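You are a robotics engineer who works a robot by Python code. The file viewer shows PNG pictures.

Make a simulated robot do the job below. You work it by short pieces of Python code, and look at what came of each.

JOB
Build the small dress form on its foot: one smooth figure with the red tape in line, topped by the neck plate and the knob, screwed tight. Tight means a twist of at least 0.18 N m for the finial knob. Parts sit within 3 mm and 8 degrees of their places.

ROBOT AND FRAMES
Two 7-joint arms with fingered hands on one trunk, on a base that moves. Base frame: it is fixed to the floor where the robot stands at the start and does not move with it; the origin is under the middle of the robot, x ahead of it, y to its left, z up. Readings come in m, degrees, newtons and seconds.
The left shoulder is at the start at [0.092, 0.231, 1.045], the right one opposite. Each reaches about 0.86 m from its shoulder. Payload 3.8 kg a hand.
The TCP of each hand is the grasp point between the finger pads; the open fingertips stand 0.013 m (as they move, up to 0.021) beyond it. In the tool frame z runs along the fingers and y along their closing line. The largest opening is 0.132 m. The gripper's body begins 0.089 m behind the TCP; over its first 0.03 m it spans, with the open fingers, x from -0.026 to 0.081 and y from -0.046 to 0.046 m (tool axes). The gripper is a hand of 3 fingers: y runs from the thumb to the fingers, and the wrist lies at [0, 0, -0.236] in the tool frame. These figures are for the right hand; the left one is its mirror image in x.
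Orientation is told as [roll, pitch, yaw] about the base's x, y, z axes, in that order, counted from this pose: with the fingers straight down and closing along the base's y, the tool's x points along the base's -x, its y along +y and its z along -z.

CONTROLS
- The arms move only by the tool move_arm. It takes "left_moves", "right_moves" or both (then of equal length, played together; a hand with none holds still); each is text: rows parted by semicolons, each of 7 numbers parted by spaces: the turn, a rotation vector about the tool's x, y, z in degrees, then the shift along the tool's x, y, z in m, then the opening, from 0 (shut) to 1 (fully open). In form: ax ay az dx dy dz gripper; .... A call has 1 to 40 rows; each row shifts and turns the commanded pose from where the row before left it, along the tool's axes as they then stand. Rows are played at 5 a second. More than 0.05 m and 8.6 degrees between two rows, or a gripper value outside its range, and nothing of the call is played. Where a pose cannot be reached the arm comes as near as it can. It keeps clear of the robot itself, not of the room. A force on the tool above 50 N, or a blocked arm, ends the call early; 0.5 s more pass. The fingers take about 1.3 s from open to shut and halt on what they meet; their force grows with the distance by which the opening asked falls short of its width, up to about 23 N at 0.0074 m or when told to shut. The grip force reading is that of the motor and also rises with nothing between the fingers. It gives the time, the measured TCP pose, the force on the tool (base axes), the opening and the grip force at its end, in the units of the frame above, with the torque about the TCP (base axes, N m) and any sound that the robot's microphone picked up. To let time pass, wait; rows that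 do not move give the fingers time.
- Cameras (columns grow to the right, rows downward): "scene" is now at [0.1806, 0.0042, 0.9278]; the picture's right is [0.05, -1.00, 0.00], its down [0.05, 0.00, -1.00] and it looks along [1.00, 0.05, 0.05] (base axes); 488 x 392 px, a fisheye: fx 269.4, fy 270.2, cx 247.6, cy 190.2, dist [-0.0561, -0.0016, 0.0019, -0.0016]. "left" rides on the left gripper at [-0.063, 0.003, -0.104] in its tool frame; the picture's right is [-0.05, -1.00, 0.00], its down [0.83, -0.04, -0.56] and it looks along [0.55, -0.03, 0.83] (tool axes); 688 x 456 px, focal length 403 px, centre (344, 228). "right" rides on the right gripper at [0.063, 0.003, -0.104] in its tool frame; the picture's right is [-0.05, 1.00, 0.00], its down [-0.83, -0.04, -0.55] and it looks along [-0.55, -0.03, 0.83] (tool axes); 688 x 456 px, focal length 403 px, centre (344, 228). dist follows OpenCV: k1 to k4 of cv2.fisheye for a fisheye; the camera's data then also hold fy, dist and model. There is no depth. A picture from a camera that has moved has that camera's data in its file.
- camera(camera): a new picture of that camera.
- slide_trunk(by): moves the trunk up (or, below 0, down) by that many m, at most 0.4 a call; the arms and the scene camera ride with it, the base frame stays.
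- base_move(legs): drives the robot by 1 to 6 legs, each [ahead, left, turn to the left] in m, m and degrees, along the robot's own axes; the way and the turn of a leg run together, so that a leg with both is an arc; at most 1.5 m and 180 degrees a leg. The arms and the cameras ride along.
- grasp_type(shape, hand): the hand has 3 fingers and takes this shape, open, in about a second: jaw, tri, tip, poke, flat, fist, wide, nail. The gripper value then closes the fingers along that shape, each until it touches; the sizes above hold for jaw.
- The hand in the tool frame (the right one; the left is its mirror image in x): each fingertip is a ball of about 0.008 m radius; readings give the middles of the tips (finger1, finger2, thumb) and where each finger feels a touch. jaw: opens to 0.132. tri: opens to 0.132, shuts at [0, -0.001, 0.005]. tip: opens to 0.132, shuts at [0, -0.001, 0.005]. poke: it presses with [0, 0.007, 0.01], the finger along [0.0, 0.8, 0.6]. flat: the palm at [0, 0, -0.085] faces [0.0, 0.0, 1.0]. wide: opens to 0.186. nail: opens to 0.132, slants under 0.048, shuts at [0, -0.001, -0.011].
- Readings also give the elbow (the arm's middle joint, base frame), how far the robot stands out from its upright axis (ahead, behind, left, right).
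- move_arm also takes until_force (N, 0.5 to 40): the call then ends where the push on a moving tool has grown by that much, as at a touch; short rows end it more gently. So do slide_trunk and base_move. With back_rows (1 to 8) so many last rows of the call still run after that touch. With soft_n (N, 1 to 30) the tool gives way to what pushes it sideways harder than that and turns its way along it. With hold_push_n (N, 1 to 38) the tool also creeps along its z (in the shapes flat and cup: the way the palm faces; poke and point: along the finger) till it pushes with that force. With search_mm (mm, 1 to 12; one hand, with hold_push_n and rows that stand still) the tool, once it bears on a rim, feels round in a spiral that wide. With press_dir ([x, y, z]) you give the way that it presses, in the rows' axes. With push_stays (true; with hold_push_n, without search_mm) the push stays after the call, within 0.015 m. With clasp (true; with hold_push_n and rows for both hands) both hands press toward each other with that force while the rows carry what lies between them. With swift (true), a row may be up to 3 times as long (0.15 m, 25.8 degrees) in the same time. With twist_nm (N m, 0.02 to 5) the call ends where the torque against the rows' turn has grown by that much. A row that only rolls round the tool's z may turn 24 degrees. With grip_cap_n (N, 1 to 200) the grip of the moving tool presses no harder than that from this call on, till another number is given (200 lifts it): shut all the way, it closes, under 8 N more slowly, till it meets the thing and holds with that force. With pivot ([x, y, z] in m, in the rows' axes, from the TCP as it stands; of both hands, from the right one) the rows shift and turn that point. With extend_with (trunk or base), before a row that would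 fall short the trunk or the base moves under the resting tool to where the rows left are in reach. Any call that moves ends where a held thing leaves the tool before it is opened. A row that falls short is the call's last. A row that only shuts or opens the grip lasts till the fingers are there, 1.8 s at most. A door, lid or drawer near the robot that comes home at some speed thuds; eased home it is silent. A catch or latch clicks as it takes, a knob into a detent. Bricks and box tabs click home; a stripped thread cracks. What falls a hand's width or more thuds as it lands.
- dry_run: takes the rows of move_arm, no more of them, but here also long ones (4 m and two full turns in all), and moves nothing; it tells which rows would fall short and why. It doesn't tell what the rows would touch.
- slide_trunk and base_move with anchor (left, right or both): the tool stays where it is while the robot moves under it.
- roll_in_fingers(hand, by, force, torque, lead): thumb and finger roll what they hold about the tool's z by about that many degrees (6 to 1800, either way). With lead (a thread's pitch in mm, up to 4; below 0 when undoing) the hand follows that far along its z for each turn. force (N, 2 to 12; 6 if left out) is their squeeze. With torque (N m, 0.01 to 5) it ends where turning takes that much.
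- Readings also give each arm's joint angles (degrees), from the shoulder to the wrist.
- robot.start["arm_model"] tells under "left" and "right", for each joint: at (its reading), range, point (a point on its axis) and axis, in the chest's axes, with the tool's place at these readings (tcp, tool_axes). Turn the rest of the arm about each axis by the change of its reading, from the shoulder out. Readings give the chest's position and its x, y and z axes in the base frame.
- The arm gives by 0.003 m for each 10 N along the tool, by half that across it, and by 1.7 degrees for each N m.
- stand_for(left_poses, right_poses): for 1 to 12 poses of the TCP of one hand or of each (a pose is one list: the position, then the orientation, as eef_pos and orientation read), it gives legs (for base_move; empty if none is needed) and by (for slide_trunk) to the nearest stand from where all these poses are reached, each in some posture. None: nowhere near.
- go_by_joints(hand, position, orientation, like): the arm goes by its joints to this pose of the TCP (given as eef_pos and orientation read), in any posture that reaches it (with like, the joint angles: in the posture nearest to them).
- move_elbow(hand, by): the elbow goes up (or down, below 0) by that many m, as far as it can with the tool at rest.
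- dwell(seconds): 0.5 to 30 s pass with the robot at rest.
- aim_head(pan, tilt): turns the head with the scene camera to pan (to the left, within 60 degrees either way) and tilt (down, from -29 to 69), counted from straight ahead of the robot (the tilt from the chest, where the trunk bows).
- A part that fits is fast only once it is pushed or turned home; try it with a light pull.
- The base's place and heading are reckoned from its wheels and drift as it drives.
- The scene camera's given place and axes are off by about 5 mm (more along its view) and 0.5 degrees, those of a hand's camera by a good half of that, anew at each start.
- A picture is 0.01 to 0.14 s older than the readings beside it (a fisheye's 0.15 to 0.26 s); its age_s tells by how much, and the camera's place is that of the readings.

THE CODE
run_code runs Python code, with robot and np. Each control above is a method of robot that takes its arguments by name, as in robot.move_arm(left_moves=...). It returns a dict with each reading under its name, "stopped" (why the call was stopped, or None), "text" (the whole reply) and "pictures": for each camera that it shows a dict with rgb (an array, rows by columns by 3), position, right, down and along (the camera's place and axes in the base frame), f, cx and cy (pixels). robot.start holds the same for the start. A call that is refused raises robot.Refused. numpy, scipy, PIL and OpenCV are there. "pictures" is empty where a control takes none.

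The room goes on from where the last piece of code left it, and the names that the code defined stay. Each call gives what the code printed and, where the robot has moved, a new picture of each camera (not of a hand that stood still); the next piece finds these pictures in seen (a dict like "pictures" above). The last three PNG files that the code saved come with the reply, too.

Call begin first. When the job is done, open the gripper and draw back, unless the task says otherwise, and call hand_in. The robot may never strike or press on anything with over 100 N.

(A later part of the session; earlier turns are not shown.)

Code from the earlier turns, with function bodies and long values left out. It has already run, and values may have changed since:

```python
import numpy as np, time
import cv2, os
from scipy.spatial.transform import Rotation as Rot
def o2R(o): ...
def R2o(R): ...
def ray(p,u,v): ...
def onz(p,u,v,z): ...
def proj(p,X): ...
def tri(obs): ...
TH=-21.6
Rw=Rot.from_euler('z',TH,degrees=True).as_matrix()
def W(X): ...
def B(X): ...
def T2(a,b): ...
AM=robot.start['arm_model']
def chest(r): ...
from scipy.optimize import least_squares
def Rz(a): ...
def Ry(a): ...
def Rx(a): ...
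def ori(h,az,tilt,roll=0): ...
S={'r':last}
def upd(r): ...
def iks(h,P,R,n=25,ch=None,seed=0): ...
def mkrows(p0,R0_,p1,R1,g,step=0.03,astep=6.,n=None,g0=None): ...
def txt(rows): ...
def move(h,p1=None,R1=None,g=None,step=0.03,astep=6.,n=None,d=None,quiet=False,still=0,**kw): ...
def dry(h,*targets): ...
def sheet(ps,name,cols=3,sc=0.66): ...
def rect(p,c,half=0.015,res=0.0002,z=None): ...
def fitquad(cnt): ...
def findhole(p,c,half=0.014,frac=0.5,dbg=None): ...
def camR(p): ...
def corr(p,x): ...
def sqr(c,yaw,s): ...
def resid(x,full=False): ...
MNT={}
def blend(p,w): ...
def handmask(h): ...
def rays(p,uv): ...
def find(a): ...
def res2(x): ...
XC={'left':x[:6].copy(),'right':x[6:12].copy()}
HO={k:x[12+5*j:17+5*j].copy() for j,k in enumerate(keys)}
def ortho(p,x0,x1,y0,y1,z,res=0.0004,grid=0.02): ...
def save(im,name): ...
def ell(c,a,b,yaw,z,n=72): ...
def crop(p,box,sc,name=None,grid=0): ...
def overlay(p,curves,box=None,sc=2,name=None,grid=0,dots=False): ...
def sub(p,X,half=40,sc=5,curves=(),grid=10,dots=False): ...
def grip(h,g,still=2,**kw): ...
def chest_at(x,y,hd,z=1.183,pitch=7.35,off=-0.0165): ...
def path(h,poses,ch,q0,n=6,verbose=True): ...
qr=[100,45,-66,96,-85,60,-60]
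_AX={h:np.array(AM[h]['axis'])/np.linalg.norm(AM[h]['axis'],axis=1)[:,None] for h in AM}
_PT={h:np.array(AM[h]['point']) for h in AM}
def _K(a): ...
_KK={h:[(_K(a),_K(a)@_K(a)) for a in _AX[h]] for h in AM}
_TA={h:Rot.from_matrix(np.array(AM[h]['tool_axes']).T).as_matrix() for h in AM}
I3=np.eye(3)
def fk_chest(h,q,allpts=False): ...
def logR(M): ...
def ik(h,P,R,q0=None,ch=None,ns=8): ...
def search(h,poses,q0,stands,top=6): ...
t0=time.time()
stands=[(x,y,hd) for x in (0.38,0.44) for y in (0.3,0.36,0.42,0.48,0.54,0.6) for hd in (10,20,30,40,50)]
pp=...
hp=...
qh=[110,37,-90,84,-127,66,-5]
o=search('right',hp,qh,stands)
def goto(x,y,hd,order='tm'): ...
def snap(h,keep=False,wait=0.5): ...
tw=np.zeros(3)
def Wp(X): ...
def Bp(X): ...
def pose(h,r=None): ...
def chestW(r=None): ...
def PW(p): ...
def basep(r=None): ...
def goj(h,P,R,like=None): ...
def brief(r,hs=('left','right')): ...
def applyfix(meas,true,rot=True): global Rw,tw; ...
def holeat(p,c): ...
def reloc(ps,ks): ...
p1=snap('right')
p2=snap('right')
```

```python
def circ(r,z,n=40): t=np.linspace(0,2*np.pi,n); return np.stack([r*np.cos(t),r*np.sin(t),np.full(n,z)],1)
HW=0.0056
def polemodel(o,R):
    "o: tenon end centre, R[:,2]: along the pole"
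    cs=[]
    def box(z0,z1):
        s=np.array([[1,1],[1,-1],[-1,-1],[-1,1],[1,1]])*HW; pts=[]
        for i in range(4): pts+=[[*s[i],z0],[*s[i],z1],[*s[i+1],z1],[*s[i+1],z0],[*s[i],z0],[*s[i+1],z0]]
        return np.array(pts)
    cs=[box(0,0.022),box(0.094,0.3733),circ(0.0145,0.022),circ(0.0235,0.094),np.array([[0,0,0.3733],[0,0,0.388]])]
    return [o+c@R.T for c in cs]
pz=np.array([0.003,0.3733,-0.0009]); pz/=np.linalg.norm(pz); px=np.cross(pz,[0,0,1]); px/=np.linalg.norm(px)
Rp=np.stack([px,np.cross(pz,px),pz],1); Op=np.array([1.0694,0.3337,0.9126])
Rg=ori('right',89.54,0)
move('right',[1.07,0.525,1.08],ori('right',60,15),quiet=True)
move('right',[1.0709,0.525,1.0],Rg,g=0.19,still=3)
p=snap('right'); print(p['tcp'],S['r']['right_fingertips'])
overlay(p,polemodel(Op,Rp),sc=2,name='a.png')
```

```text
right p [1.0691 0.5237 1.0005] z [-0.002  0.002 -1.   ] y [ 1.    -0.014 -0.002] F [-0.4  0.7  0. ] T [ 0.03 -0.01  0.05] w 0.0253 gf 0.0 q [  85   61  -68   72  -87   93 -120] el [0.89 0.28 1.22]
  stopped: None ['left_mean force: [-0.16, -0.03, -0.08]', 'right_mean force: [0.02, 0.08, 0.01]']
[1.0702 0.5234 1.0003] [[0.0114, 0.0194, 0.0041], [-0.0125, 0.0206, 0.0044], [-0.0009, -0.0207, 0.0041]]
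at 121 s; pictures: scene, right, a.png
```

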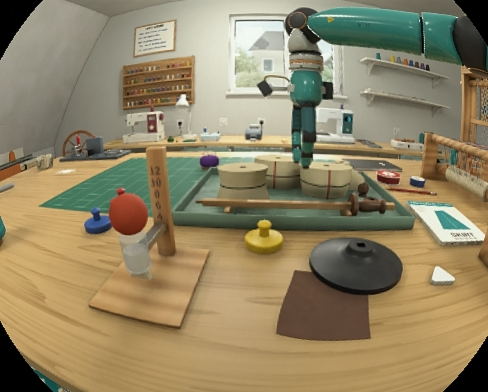

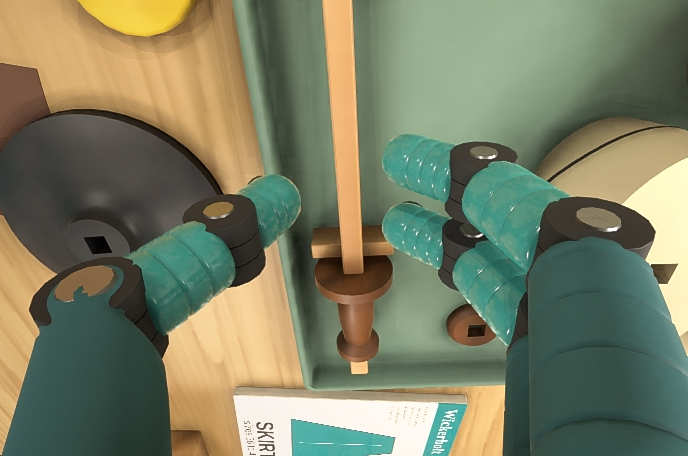

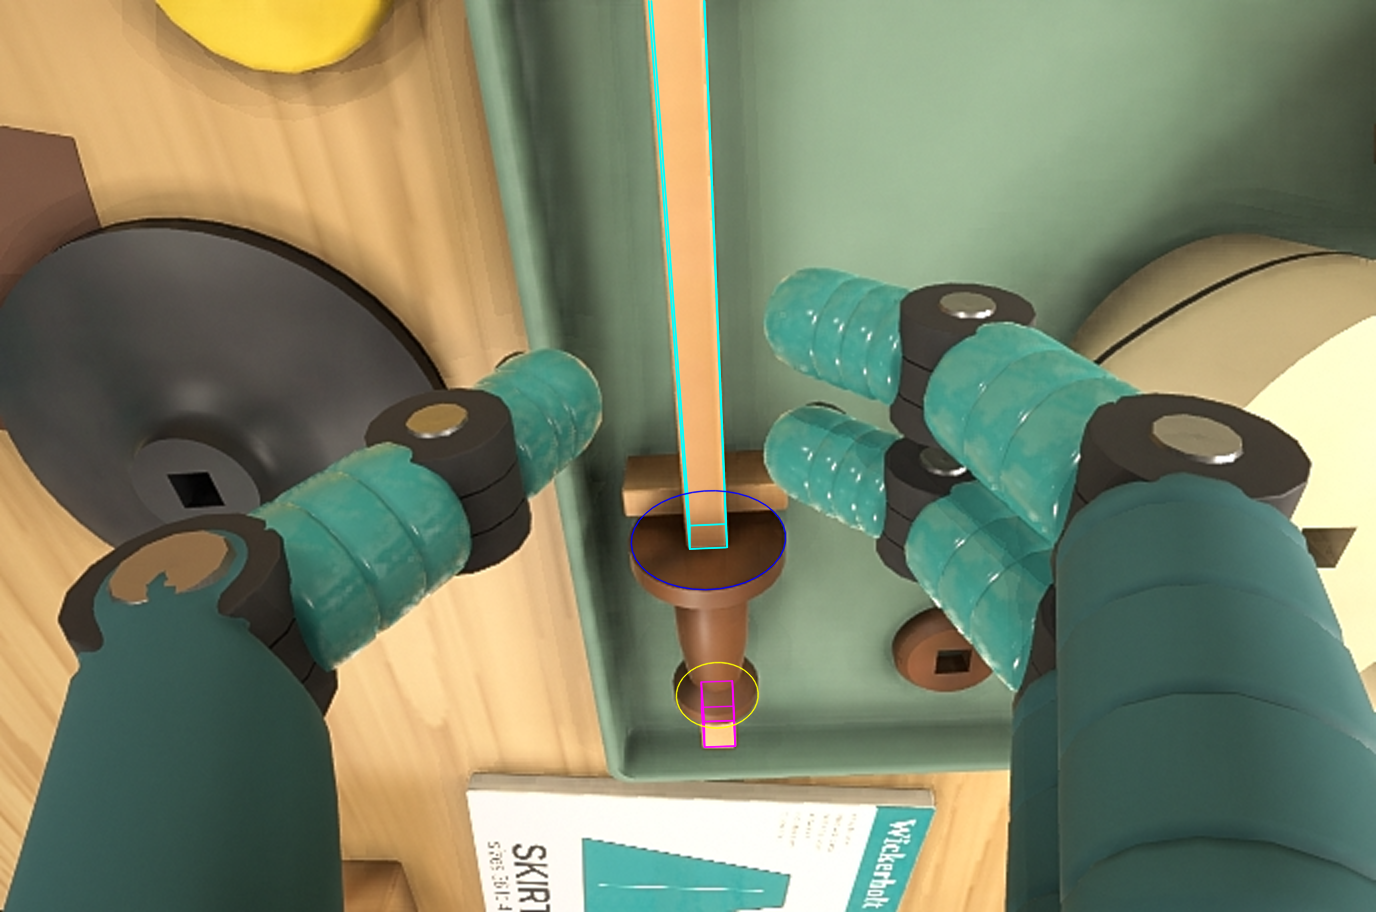

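```python
move('right',[1.0705,0.531,0.965],Rg,step=0.012)
r=move('right',[1.0705,0.531,0.9165],Rg,step=0.008,until_force=3.5)
p=snap('right'); print(p['tcp'],S['r']['right_fingertips'])
overlay(p,polemodel(Op,Rp),sc=2,name='a.png')
```

```text
right p [1.0723 0.5298 0.9652] z [-0.002 -0.005 -1.   ] y [ 1.    -0.006 -0.002] F [ 0.9  0.  -0.6] T [-0.01 -0.    0.04] w 0.0254 gf 0.1 q [  83   58  -69   70  -89   90 -121] el [0.89 0.29 1.2 ]
right p [1.0703 0.5321 0.9152] z [-0.    -0.002 -1.   ] y [ 1.    -0.006 -0.   ] F [-0.1  0.1 -0.2] T [0.   0.02 0.01] w 0.0254 gf 0.0 q [  79   56  -70   70  -91   85 -121] el [0.9  0.29 1.18]
[1.071  0.532  0.9152] [[0.0114, 0.0194, 0.0041], [-0.0125, 0.0206, 0.0044], [-0.0009, -0.0207, 0.0041]]
at 125 s; pictures: scene, right, a.png
```

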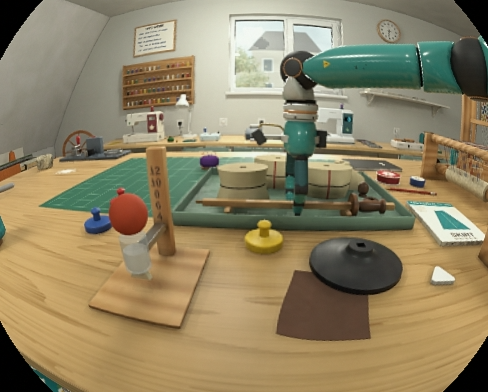

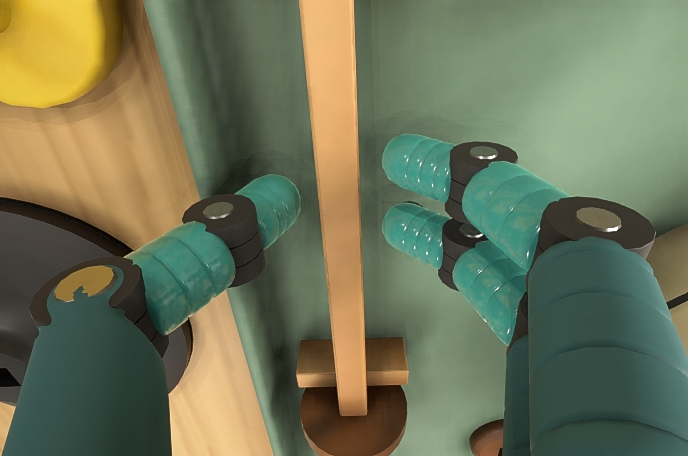

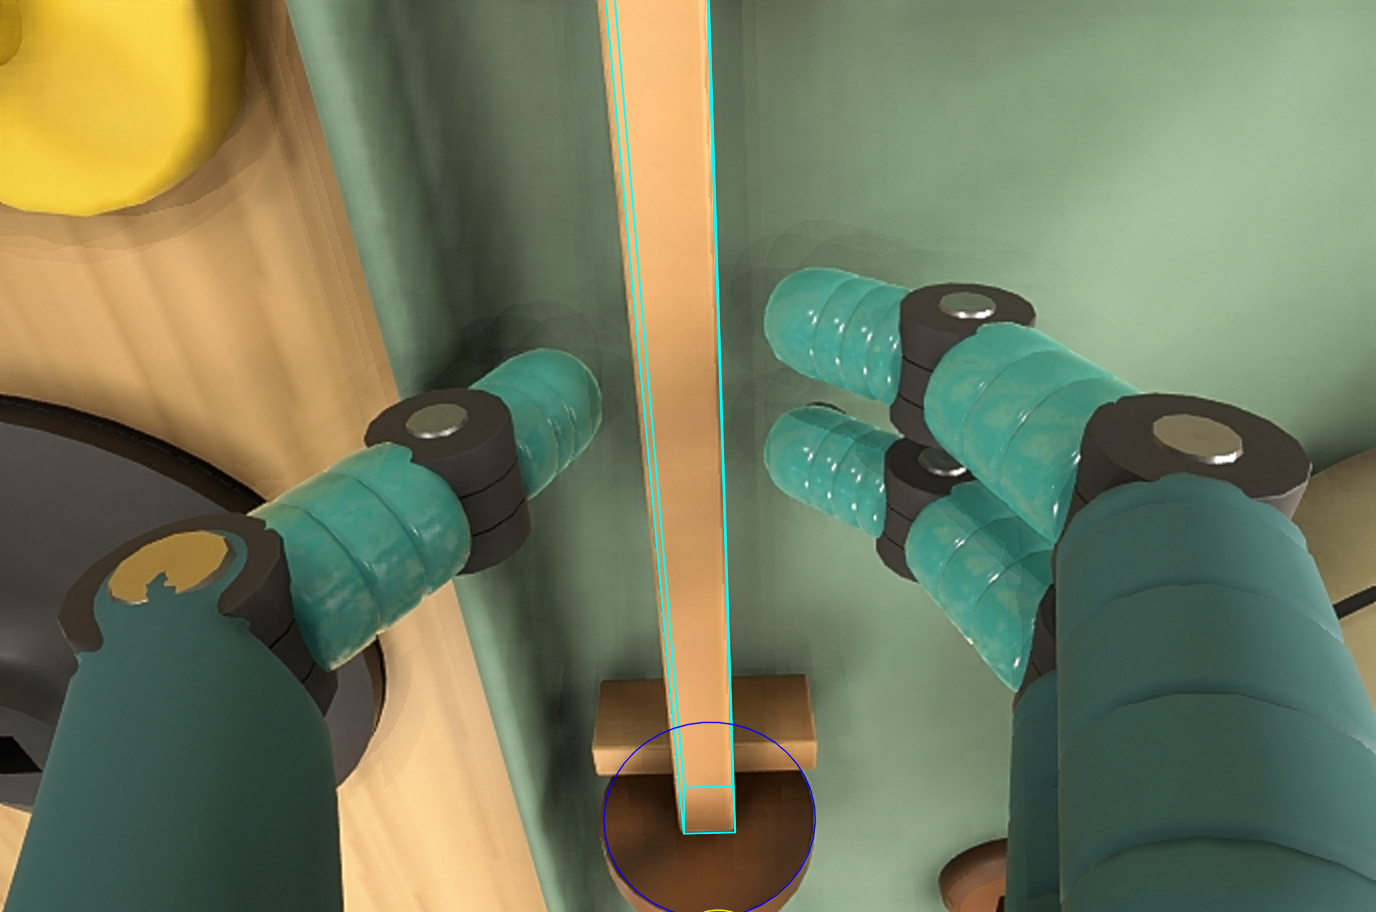

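```python
move('right',d=[-0.0005,0,0.0008],quiet=True)
r=grip('right',0.0,still=3,grip_cap_n=20); brief(r,['right']); print(r['right_fingertips'])
pa=snap('right')
r=move('right',d=[0,0,0.03],step=0.008,still=3)
pb=snap('right'); print(r['right_fingertips'])
save(np.hstack([pa['rgb'],pb['rgb']]),'a.png')
```

```text
right p [1.0701 0.5326 0.9165] z [-0.    -0.002 -1.   ] y [ 1.    -0.006 -0.   ] F [-0.6 -0.2  0.1] T [-0.07  0.03  0.01] w 0.0088 gf 20.0 q [  79   57  -70   70  -91   85 -121] el [0.89 0.29 1.18]
  stopped: None ['left_mean force: [-0.09, 0.04, 0.08]', 'right_mean force: [-0.09, -0.05, 0.05]', 'right_touch: [[0.0104, 0.0046, 0.0053], [-0.0123, 0.0054, 0.005], [-0.0002, -0.0069, 0.0031]]']
[[0.0114, 0.011, 0.0052], [-0.0129, 0.0105, 0.0052], [-0.0006, -0.012, 0.0034]]
right p [1.071  0.5327 0.945 ] z [ 0.002 -0.    -1.   ] y [ 1.    -0.006  0.002] F [ 0.3  0.  -0.3] T [ 0.04 -0.02  0.01] w 0.0087 gf 20.1 q [  81   58  -69   71  -90   88 -120] el [0.9  0.29 1.19]
  stopped: None ['left_mean force: [0.21, 0.07, -0.27]', 'right_mean force: [0.11, -0.15, -0.8]', 'right_touch: [[0.0109, 0.0046, 0.0048], [-0.012, 0.0068, 0.0048], [0.0001, -0.0066, 0.003]]']
[[0.0114, 0.011, 0.0052], [-0.0129, 0.0105, 0.0052], [-0.0006, -0.012, 0.0034]]
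at 130 s; pictures: scene, right, a.png
```

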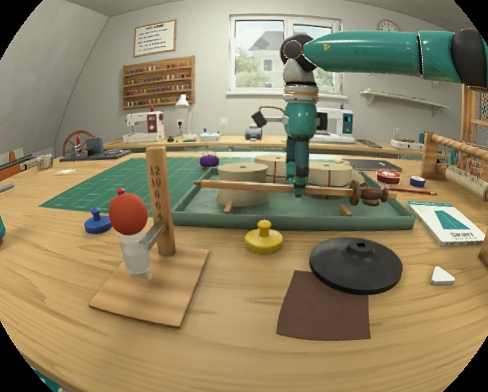

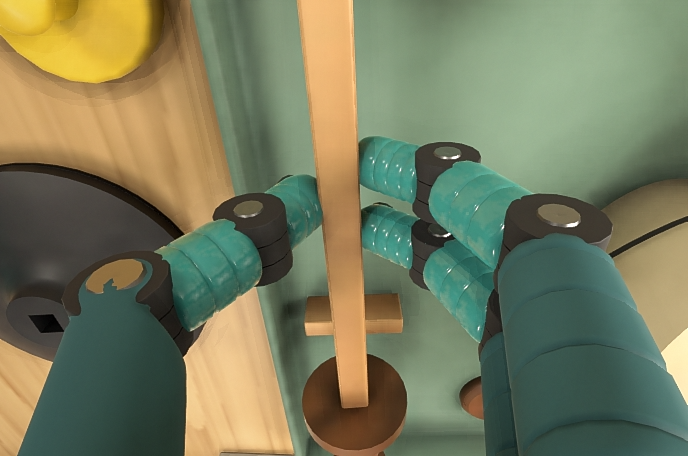

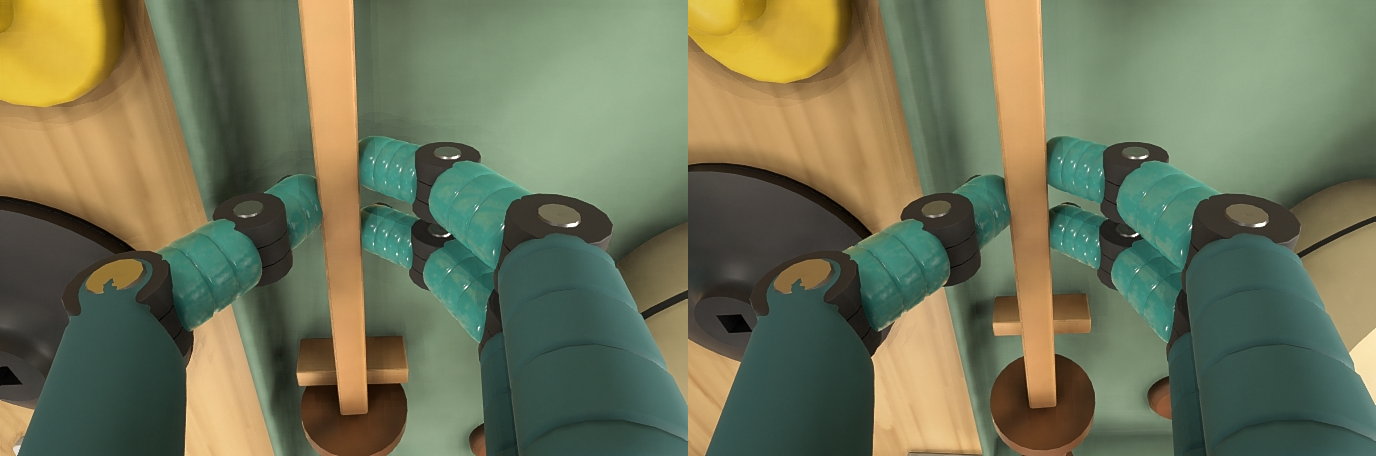

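```python
r=move('right',[1.05,0.53,1.20],Rg,step=0.02)
r=move('right',[1.06,0.50,1.24],ori('right',30,45),step=0.02,astep=5)
def look(h,target,az,elev,dist,tilt,roll=0):
    "tool pose whose camera sits dist from target, seen along az at elev degrees down"
    d=Rz(az)@np.array([np.cos(np.radians(elev)),0,-np.sin(np.radians(elev))])
    R=ori(h,az,tilt,roll); return np.array(target)-d*dist-R@MNT[h][0],R
FH=HO['foot'][:3].copy()
stands=[(x,y,hd) for x in (0.26,0.32,0.38) for y in (0.5,0.56,0.62,0.68) for hd in (-10,-20,-30,-40)]
pi_=[([0.95,0.42,1.24],ori('right',0,60)),([0.922,0.455,1.2],ori('right',0,90)),([0.922,0.455,1.085],ori('right',0,90))]
pv=[([0.85,0.7,1.2],ori('left',-30,50)),look('left',FH,-40,45,0.27,60),look('left',FH,-70,45,0.3,60),look('left',FH,-115,45,0.3,60)]
res=[]
for st in stands:
    a=path('right',pi_,chest_at(*st),qh,n=2,verbose=False); b=path('left',pv,chest_at(*st),qr,n=2,verbose=False)
    f=lambda o:min(m if e<1e-3 else -e*1000 for q,e,m,el in o)
    res.append((round(f(a)),round(f(b)),st))
res.sort(key=lambda a:-min(a[:2])); print(res[:10])
```

```text
right p [1.051  0.5287 1.1994] z [ 0.  0. -1.] y [ 1.    -0.006  0.   ] F [ 0.2 -0.6 -0.4] T [ 0.04 -0.   -0.06] w 0.0085 gf 20.0 q [ 111   60  -76   59  -76  109 -124] el [0.87 0.32 1.33]
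  stopped: None ['right_touch: [[0.0106, 0.0054, 0.0052], [-0.0118, 0.0049, 0.0052], [-0.0002, -0.0063, 0.004]]']
right p [1.0593 0.5024 1.2417] z [ 0.616  0.357 -0.702] y [ 0.498 -0.867 -0.004] F [-0.2  0.5 -1.2] T [-0.03 -0.04 -0.02] w 0.0085 gf 20.2 q [107  91 -72 109 -95  72 -44] el [0.81 0.15 1.32]
  stopped: None ['right_touch: [[0.0107, 0.0052, 0.005], [-0.012, 0.0047, 0.0052], [0.0002, -0.0071, 0.0031]]']
[(0, -28, (0.32, 0.56, -20)), (-21, -30, (0.32, 0.62, -20)), (4, -30, (0.38, 0.5, -10)), (-19, -31, (0.38, 0.62, -10)), (2, -32, (0.32, 0.5, -20)), (-21, -33, (0.32, 0.62, -30)), (-23, -33, (0.32, 0.62, -40)), (-17, -37, (0.38, 0.62, -20)), (-19, -37, (0.38, 0.62, -30)), (-4, -40, (0.32, 0.56, -40))]
at 137 s; pictures: scene, right
```

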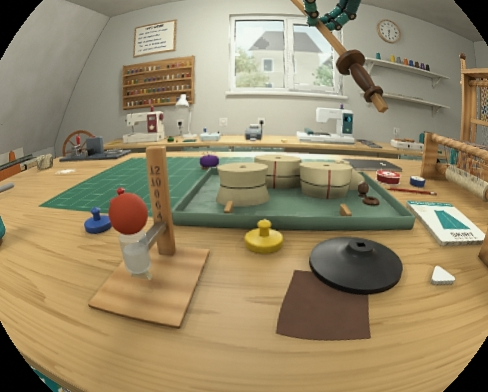

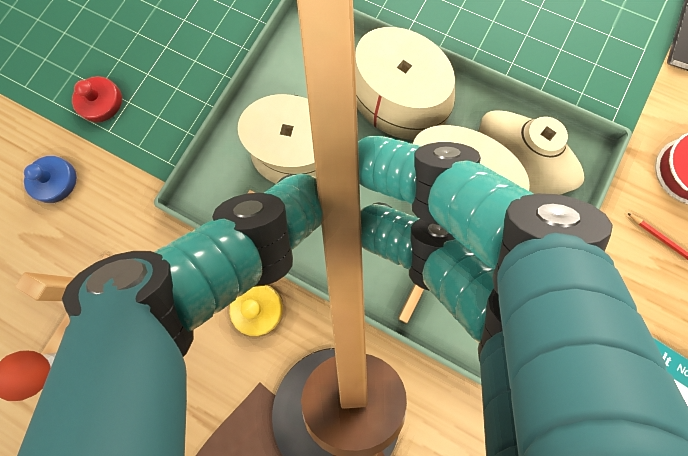

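```python
for st in [(0.32,0.50,-10),(0.26,0.50,0),(0.26,0.56,-20)]:
    print(st); ch=chest_at(*st)
    path('right',pi_,ch,S['r']['right_joint angles'])
    for m,q,el in iks('right',*pi_[-1],n=20,ch=ch)[:4]: print('      alt',round(m),q.round(),el.round(2))
    path('left',pv,ch,S['r']['left_joint angles'])
```

```text
(0.32, 0.5, -10)
    [ 116.   39.  -78.   87. -124.   69.  -17.] err 0.0000 marg 40 [0.59 0.17 1.33]
    [ 129.   29. -114.  104. -161.   75.   40.] err 0.0000 marg 3 [0.58 0.23 1.37]
    [ 129.   11. -134.  100. -161.   78.   64.] err 0.0000 marg 3 [0.59 0.32 1.34]
      alt 20 [ 45.  -0. -33.  99. 144.  57. -44.] [0.5  0.27 0.93]
      alt 16 [  98.   28.  -97.  101.   -4.  -83. -156.] [0.62 0.19 1.21]
      alt 16 [ 53.  10. -44. 100. 148.  65. -30.] [0.54 0.22 0.97]
      alt 14 [ 40.  -9. -26.  99. -38. -50. 125.] [0.48 0.32 0.92]
    [ 89. 103. -59. 123. -88.  53. -59.] err 0.0000 marg 21 [0.5  1.01 1.3 ]
    [  52.   69.  -52.  134. -154.   52.  -29.] err 0.0000 marg 8 [0.6  0.96 1.12]
    [  53.   79.  -49.  106.  -57.   32. -134.] err 0.0000 marg 13 [0.58 0.99 1.17]
    [  85.   34.  -17.    8.  -88.  113. -172.] err 0.1219 marg 0 [0.71 0.76 1.18]
(0.26, 0.5, 0)
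    [ 112.   46.  -79.   81. -124.   68.  -21.] err 0.0000 marg 40 [0.58 0.18 1.32]
    [ 126.   37. -119.  100. -162.   72.   39.] err 0.0000 marg 2 [0.57 0.24 1.36]
    [ 123.   22. -136.   96. -163.   75.   60.] err 0.0000 marg 1 [0.58 0.31 1.32]
      alt 18 [  97.   36.  -99.   96.   -3.  -80. -154.] [0.6  0.2  1.21]
      alt 18 [ 48.  10. -29.  95. 146.  58. -37.] [0.51 0.26 0.95]
      alt 15 [ 53.  18. -38.  95. 149.  63. -28.] [0.53 0.22 0.98]
      alt 9 [ 41. -14.  -7.  95. 142.  41. -66.] [0.45 0.36 0.93]
    [ 93.  78. -61. 102. -91.  56. -69.] err 0.0000 marg 42 [0.48 0.98 1.28]
    [  67.   56.  -63.  113. -143.   41.  -41.] err 0.0000 marg 21 [0.53 0.94 1.12]
    [  69.   55.  -55.   78.  -57.   46. -143.] err 0.0000 marg 29 [0.54 0.94 1.13]
    [  87.   29.  -34.   18.  -70.  108. -165.] err 0.1866 marg 2 [0.61 0.78 1.18]
(0.26, 0.56, -20)
    [ 115.   24.  -76.   59. -117.   54.  -39.] err 0.0000 marg 47 [0.5  0.25 1.31]
    [ 136.   16. -130.   84. -164.   52.   57.] err 0.0001 marg 0 [0.48 0.33 1.38]
    [ 131.   -1. -147.   79. -164.   58.   77.] err 0.0010 marg 0 [0.5  0.4  1.31]
      alt 21 [ 100.   21.  -99.   81.   -7.  -61. -151.] [0.52 0.24 1.21]
      alt 18 [  98.   21.  -96.   81.   -8.  -61. -154.] [0.51 0.24 1.2 ]
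      alt 15 [ 53.  -8. -24.  79. -29. -38. 129.] [0.44 0.34 0.97]
      alt 11 [ 60.   4. -39.  80. 153.  45. -32.] [0.46 0.29 1.  ]
    [ 89. 103. -60. 120. -94.  56. -52.] err 0.0000 marg 24 [0.53 1.03 1.3 ]
    [  56.   71.  -56.  128. -156.   53.  -22.] err 0.0000 marg 8 [0.62 0.97 1.13]
    [  55.   82.  -52.  102.  -58.   28. -131.] err 0.0000 marg 15 [0.59 1.01 1.18]
    [  82.   40.   -8.    9.  -95.  111. -172.] err 0.1260 marg 0 [0.69 0.79 1.18]
at 137 s; pictures: none, as the robot has not moved
```

```python
r=move('right',[1.06,0.66,1.29],ori('right',30,60),step=0.02,astep=5)
goto(0.26,0.52,0,'mt')
upd(robot.aim_head(pan=-5,tilt=10))
brief(S['r'])
dry('right',([0.922,0.455,1.25],ori('right',0,90)),([0.922,0.455,1.085],ori('right',0,90)))
```

```text
right p [1.0577 0.6624 1.2898] z [ 0.747  0.433 -0.505] y [ 0.501 -0.865 -0.   ] F [ 0.3 -0.5 -0.5] T [-0.01 -0.01  0.01] w 0.0085 gf 19.5 q [ 113   69  -75  102 -116   71  -25] el [0.86 0.27 1.34]
  stopped: None ['right_touch: [[0.0115, 0.0043, 0.0044], [-0.0125, 0.0057, 0.0044], [0.0001, -0.0073, 0.0038]]']
base [0.258 0.519 0.177] None
left p [0.7122 0.7618 1.2522] z [ 0.698 -0.118 -0.706] y [0.17  0.985 0.004] F [-0.5  0.9  0.3] T [0.   0.02 0.01] w 0.1319 gf 0.0 q [104  91 -57 125 -90  79 -37] el [0.4  1.03 1.32]
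right p [0.8715 0.3348 1.2889] z [ 0.865  0.004 -0.502] y [ 0.005 -1.     0.   ] F [ 0.3 -0.4 -0.8] T [-0.01 -0.02  0.01] w 0.0086 gf 19.6 q [ 113   69  -75  102 -116   71  -25] el [0.5  0.09 1.34]
  stopped: None ['right_touch: [[0.0119, 0.0052, 0.0049], [-0.0115, 0.0047, 0.0049], [-0.0015, -0.0067, 0.0047]]']
every row is in reach
right fingertips at the last pose, as now bent (base frame): [[1.022, 0.069, 1.102], [1.023, 0.07, 1.078], [1.03, 0.092, 1.09]]
at 144 s; pictures: scene, right, left
```

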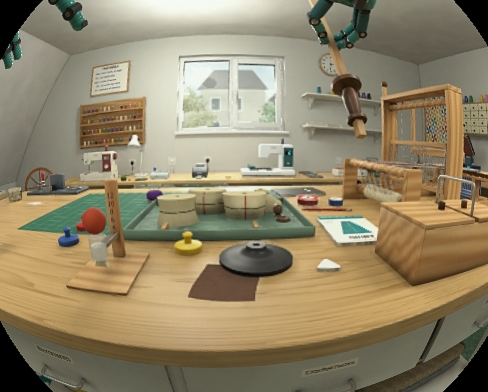

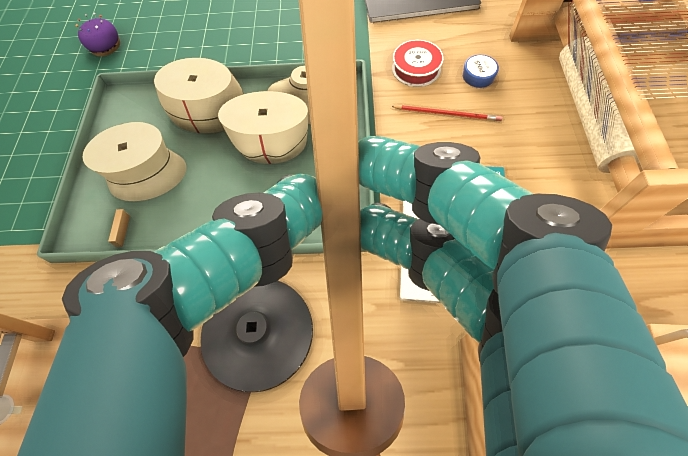

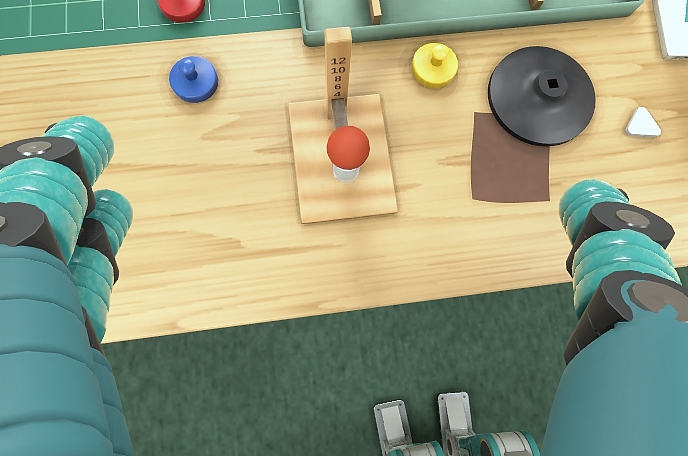

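```python
pr_=snap('right'); pl_=snap('left')
reloc([pr_,pl_],['foot','bust','waist','hip'])
r=move('right',[0.922,0.45,1.26],ori('right',0,90),step=0.02,astep=4)
r=move('right',[0.922,0.455,1.18],ori('right',0,90),step=0.015)
P,R=look('left',FH,-50,45,0.27,60); print(P)
r=move('left',P+[0,0,0.15],R)
r=move('left',P,R,step=0.015)
```

```text
foot [-0.8  5.   0. ] yaw 0.4 (0.7) side 11.7
waist [-2.4  6.9  0. ] yaw 13.9 (14.7) side 11.8
hip [-1.6  8.1  0. ] yaw -11.1 (-10.3) side 11.8
foot [-0.5  4.1  0. ] yaw 0.5 (0.7) side 12.0
fix: shift mm [ 1.3 -6. ] rot -0.54 rms mm 0.24 n 4
right p [0.9193 0.4507 1.2644] z [1.    0.001 0.002] y [ 0.001 -1.     0.005] F [ 1.  -0.7 -0.7] T [-0.01 -0.01 -0.01] w 0.0088 gf 20.0 q [ 115   49  -95  102 -164   72   16] el [0.56 0.19 1.33]
  stopped: None ['right_touch: [[0.0119, 0.0053, 0.0053], [-0.0104, 0.0052, 0.0039], [0.0001, -0.0063, 0.0041]]']
right p [0.9216 0.4546 1.1806] z [1.    0.001 0.001] y [ 0.001 -1.    -0.003] F [-0.6  0.9 -0.6] T [-0.01  0.01 -0.02] w 0.0086 gf 20.1 q [ 127   37 -125  102 -164   71   45] el [0.56 0.26 1.37]
  stopped: None ['right_touch: [[0.0115, 0.0046, 0.0051], [-0.0119, 0.0053, 0.0037], [0.0007, -0.0073, 0.0033]]']
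[0.8349 0.5548 0.9977]
left p [0.8361 0.5554 1.147 ] z [ 0.561 -0.661 -0.498] y [0.762 0.647 0.001] F [-0.4 -0.3 -0.3] T [ 0.01 -0.04  0.02] w 0.1319 gf 0.1 q [  86   62  -62  105 -101   38  -69] el [0.54 0.96 1.23]
  stopped: None ['right_touch: [[0.0121, 0.0053, 0.0048], [-0.0113, 0.005, 0.0034], [-0.0002, -0.0066, 0.0033]]']
left p [0.8353 0.5559 0.9973] z [ 0.556 -0.665 -0.498] y [0.768 0.64  0.002] F [ 0.1 -0.2  0. ] T [ 0.02 -0.    0.02] w 0.1319 gf 0.1 q [  71   57  -67  104 -121   28  -65] el [0.54 0.96 1.14]
  stopped: None ['right_touch: [[0.0116, 0.0046, 0.0051], [-0.0114, 0.0051, 0.0044], [0.0002, -0.006, 0.0038]]']
at 154 s; pictures: scene, right, left
```

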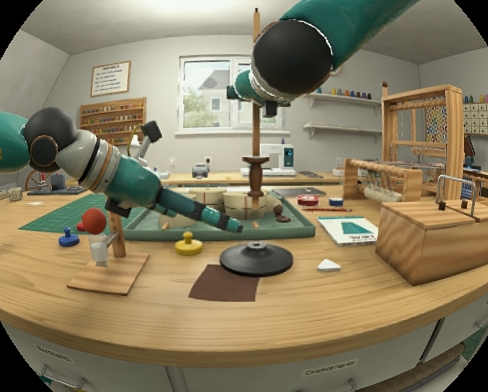

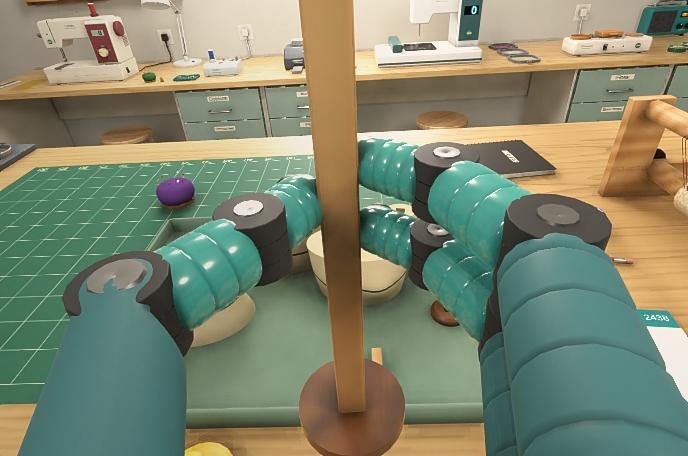

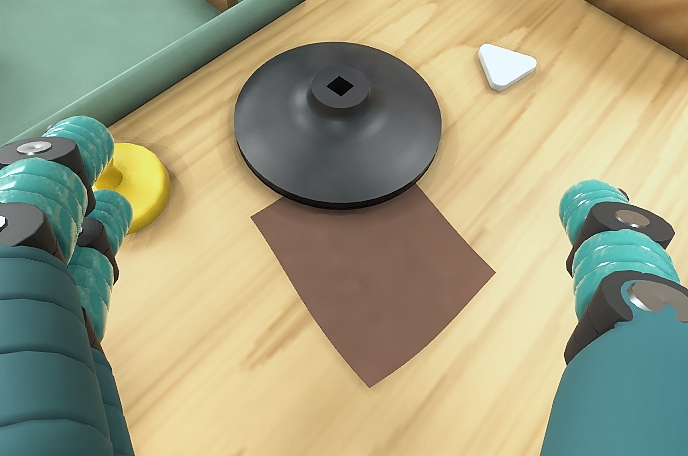

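```python
h1=snap('left'); print(holeat(h1,FH))
move('left',d=[0,0,0.12],quiet=True)
PV=[]
for az in (-45,-85):
    P,R=look('left',[0.922,0.455,1.06],az,30,0.30,88); print(P)
    r=move('left',P,R); PV.append(snap('left'))
prr=snap('right')
tp,Rt=prr['tcp'],prr['R']
Op=tp+Rt@np.array([-0.1989,-0.0005,0.0045]); Rp=np.stack([Rt[:,2],-Rt[:,1],Rt[:,0]],1); print(np.linalg.det(Rp))
HW=0.0059
overlay(PV[0],polemodel(Op,Rp),(200,0,500,456),2.5,'a.png');overlay(PV[1],polemodel(Op,Rp),(200,0,500,456),2.5,'b.png');overlay(prr,polemodel(Op,Rp),(200,0,500,456),2.5,'c.png')
```

```text
(array([0.9211, 0.456 , 0.9125]), np.float64(1.5359160044851576), np.float64(0.01206785396881849))
[0.8082 0.5649 1.1444]
left p [0.8085 0.5658 1.1434] z [ 0.707 -0.706 -0.033] y [0.707 0.707 0.004] F [-0.2 -0.6 -0.3] T [-0.01  0.03  0.02] w 0.1319 gf 0.0 q [  52   55  -38  120 -154   27  -44] el [0.49 0.98 1.07]
  stopped: None ['right_touch: [[0.0129, 0.005, 0.0052], [-0.0111, 0.0051, 0.0052], [-0.0009, -0.0072, 0.0038]]']
[0.9055 0.6123 1.1444]
left p [0.906  0.6116 1.1442] z [ 0.079 -0.996 -0.035] y [ 0.997  0.079 -0.003] F [-0.4 -0.3  0.9] T [ 0.01 -0.01 -0.04] w 0.1319 gf 0.0 q [  95   43 -107   36 -148  -78  -14] el [0.59 0.86 1.21]
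  stopped: None ['right_touch: [[0.0123, 0.0051, 0.0043], [-0.0111, 0.0051, 0.0043], [-0.0006, -0.0068, 0.0044]]']
1.0000000000000004
at 161 s; pictures: scene, left, a.png, b.png, c.png
```

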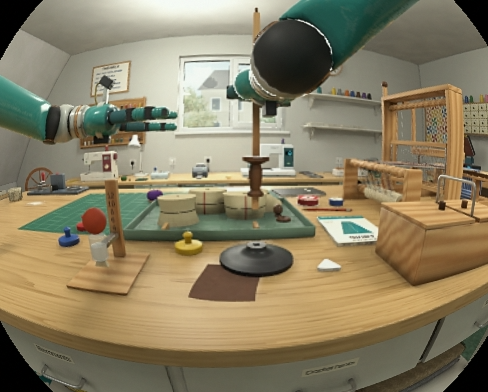

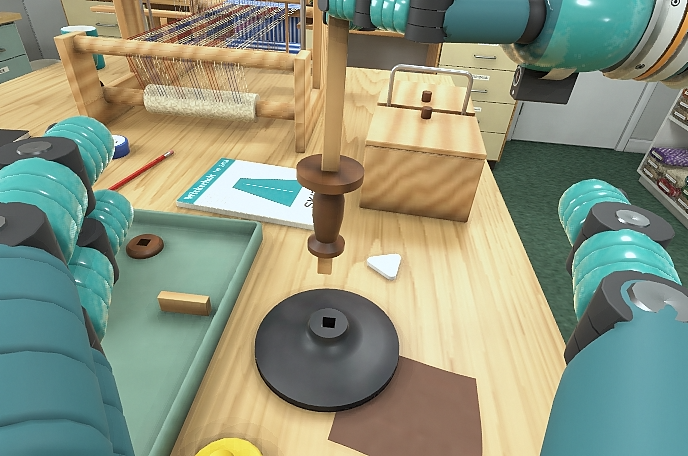

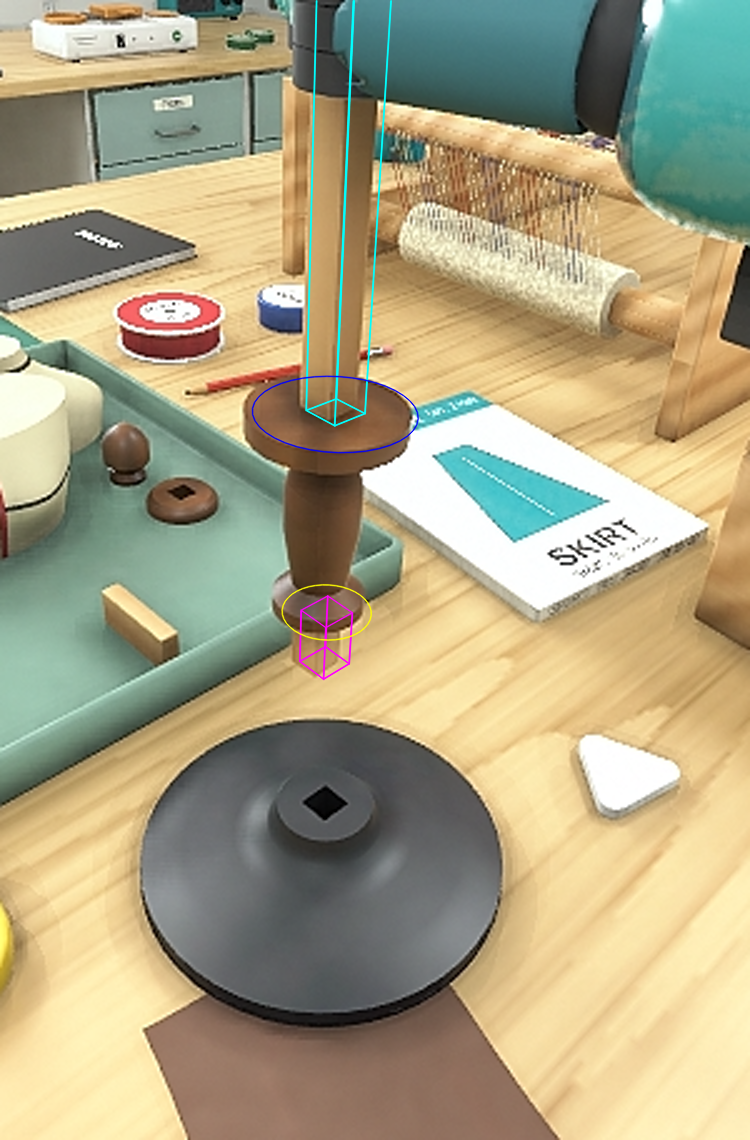

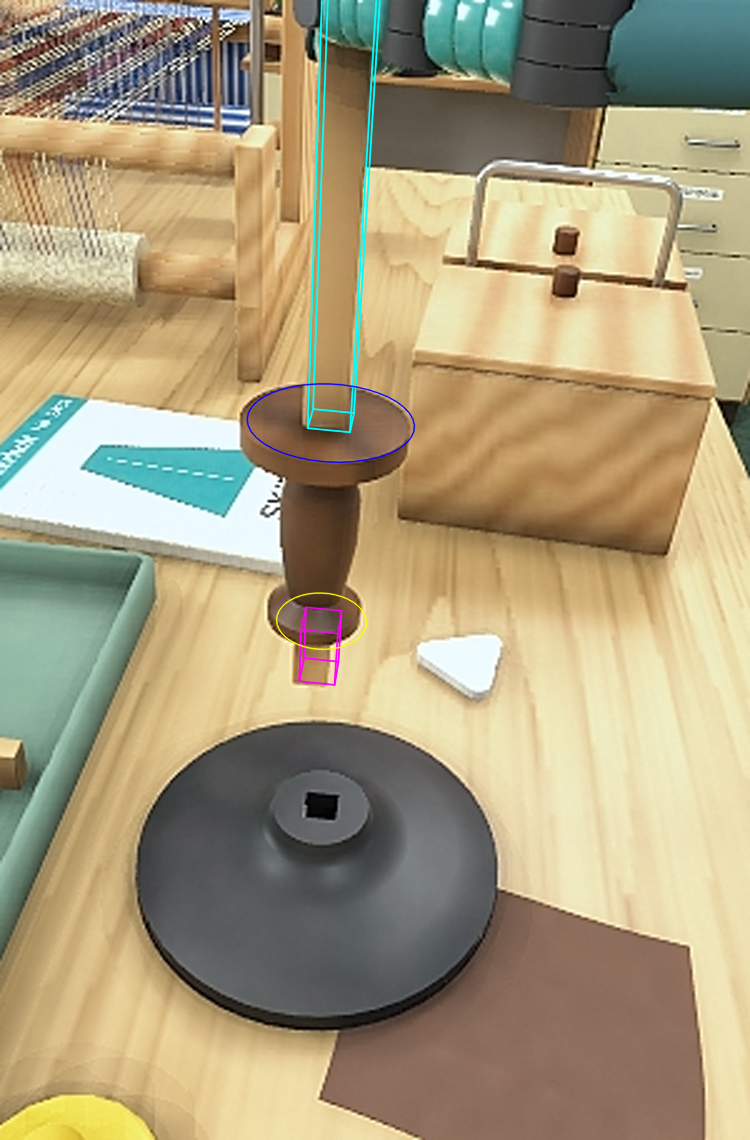

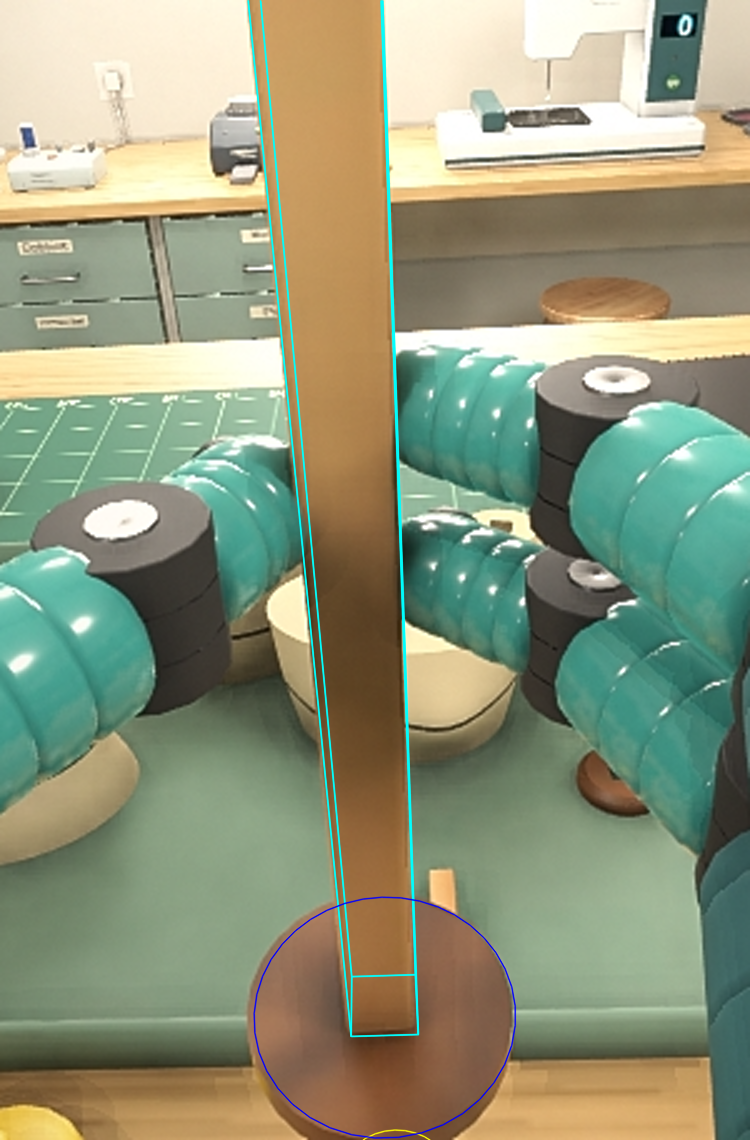

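```python
from scipy.ndimage import map_coordinates, gaussian_filter1d
def edgefind(p,X,Tn,rng=4.,pol=0,chan=None,mins=6):
    "X: 3D points, Tn: 3D tangents. returns found uv, normals, strength"
    uv=proj(p,X); t=proj(p,X+Tn*1e-3)-uv; t/=np.linalg.norm(t,axis=1)[:,None]; n=np.stack([t[:,1],-t[:,0]],1)
    s=np.arange(-rng-1.5,rng+1.51,0.25); im=p['rgb'].astype(float)
    prof=0
    for o in (-0.7,0,0.7):
        Q=uv[:,None]+n[:,None]*s[None,:,None]+t[:,None]*o
        prof=prof+np.stack([map_coordinates(im[...,c],[Q[...,1],Q[...,0]],order=1,mode='nearest') for c in range(3)],-1)/3
    d=gaussian_filter1d(prof,2.0,axis=1,order=1)*4
    if chan is not None: g=d@np.array(chan,float); g=g*pol if np.any(pol) else abs(g)
    else: g=np.linalg.norm(d,axis=2)/np.sqrt(3)
    g[:,:6]=g[:,-6:]=0
    k=g.argmax(1); kk=np.clip(k,1,len(s)-2); ar=np.arange(len(k)); a,b,c=g[ar,kk-1],g[ar,kk],g[ar,kk+1]
    off=s[kk]+0.25*np.clip(0.5*(a-c)/(a-2*b+c-1e-9),-1,1)
    Hh,Ww=im.shape[:2]
    ok=(b>mins)&(k>6)&(k<len(s)-7)&(uv[:,0]>4)&(uv[:,1]>4)&(uv[:,0]<Ww-5)&(uv[:,1]<Hh-5)
    return uv+n*off[:,None],n,ok
def edgefit(views,fn,x0,scale,rngs=(5,3,2),prior=None,**kw):
    "fn(x,p,xref)-> points, tangents"
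    x=np.array(x0,float); scale=np.array(scale,float)
    for rng in rngs:
        xr=x.copy(); data=[]
        for p in views:
            X,Tn=fn(x,p,xr); data.append(edgefind(p,X,Tn,rng,**kw))
        def f(y):
            o=[(((proj(p,fn(y,p,xr)[0])-u)*n).sum(1))[ok] for p,(u,n,ok) in zip(views,data)]
            if prior is not None: o.append((y-np.array(x0))/np.array(prior)*0.5)
            return np.concatenate(o)
        s=least_squares(f,x,x_scale=scale,loss='cauchy',f_scale=0.4,diff_step=None); x=s.x
    r=f(x); return x,(round(float(np.median(abs(r))),2),len(r)),data
def showfit(p,data,box,sc):
    im=crop(p,box,sc); u,n,ok=data
    for a in (u[ok]-np.maximum(np.array(box[:2]).astype(int),0)+0.5)*sc-0.5: cv2.circle(im,tuple(int(v) for v in np.round(a)),1,(255,0,255),-1)
    return im
def ringpts(c,r,n=60,a0=0,a1=360):
    t=np.radians(np.linspace(a0,a1,n,endpoint=False)); return np.array(c)+r*np.stack([np.cos(t),np.sin(t),0*t],1),np.stack([-np.sin(t),np.cos(t),0*t],1)
def sqsil(p,c,R,hw,z0,z1,n=12,cref=None,Rref=None):
    "two silhouette edges of a square bar"
    cref=c if cref is None else cref; Rref=R if Rref is None else Rref
    sg=np.array([[1,1,0],[1,-1,0],[-1,-1,0],[-1,1,0]]); v=cref-p['position']; side=np.cross(Rref[:,2],v)
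    E=(sg*0.006)@Rref.T; l=(E@side)/((v+E)@v); zz=np.linspace(z0,z1,n)
    P=[c+(sg[k]*hw+np.array([0,0,z]))@R.T for k in (l.argmin(),l.argmax()) for z in zz]
    return np.array(P),np.vstack([np.tile(R[:,2],(n,1)),np.tile(-R[:,2],(n,1))])
Ri=ori('right',0.7,90)
r=move('right',[0.9153,0.4542,1.1194],Ri,step=0.01,still=2)
v1=snap('left')
move('left',*look('left',[0.922,0.455,1.06],-45,30,0.30,88),quiet=True)
P,R=look('left',FH,-35,42,0.27,68); print(P)
r=move('left',P,R,step=0.015); v2=snap('left'); v3=snap('scene')
save(np.hstack([sub(v1,FH,30,8),sub(v2,FH,40,6),sub(v3,FH,20,12)]),'a.png')
```

```text
right p [0.9176 0.455  1.1209] z [ 1.     0.015 -0.003] y [ 0.015 -1.    -0.004] F [ 0.1  0.6 -1.1] T [-0.02  0.   -0.02] w 0.0085 gf 19.6 q [ 128   26 -139  101 -164   72   62] el [0.57 0.32 1.36]
  stopped: None ['left_mean force: [-0.09, -0.01, 0.02]', 'right_mean force: [-0.17, -0.33, -0.5]', 'right_touch: [[0.0117, 0.0053, 0.005], [-0.0116, 0.0053, 0.0044], [0.0, -0.0068, 0.0042]]']
[0.8157 0.5264 0.9967]
left p [0.8154 0.5292 0.9973] z [ 0.76  -0.529 -0.378] y [0.572 0.82  0.003] F [0.5 0.9 0.9] T [ 0.01 -0.04 -0.01] w 0.1319 gf 0.0 q [ 110   47 -121  115  -10  -45 -140] el [0.58 0.86 1.29]
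  stopped: None ['right_touch: [[0.0119, 0.0049, 0.0053], [-0.0105, 0.0045, 0.0049], [0.0007, -0.0067, 0.0045]]']
at 170 s; pictures: scene, right, left, a.png
```

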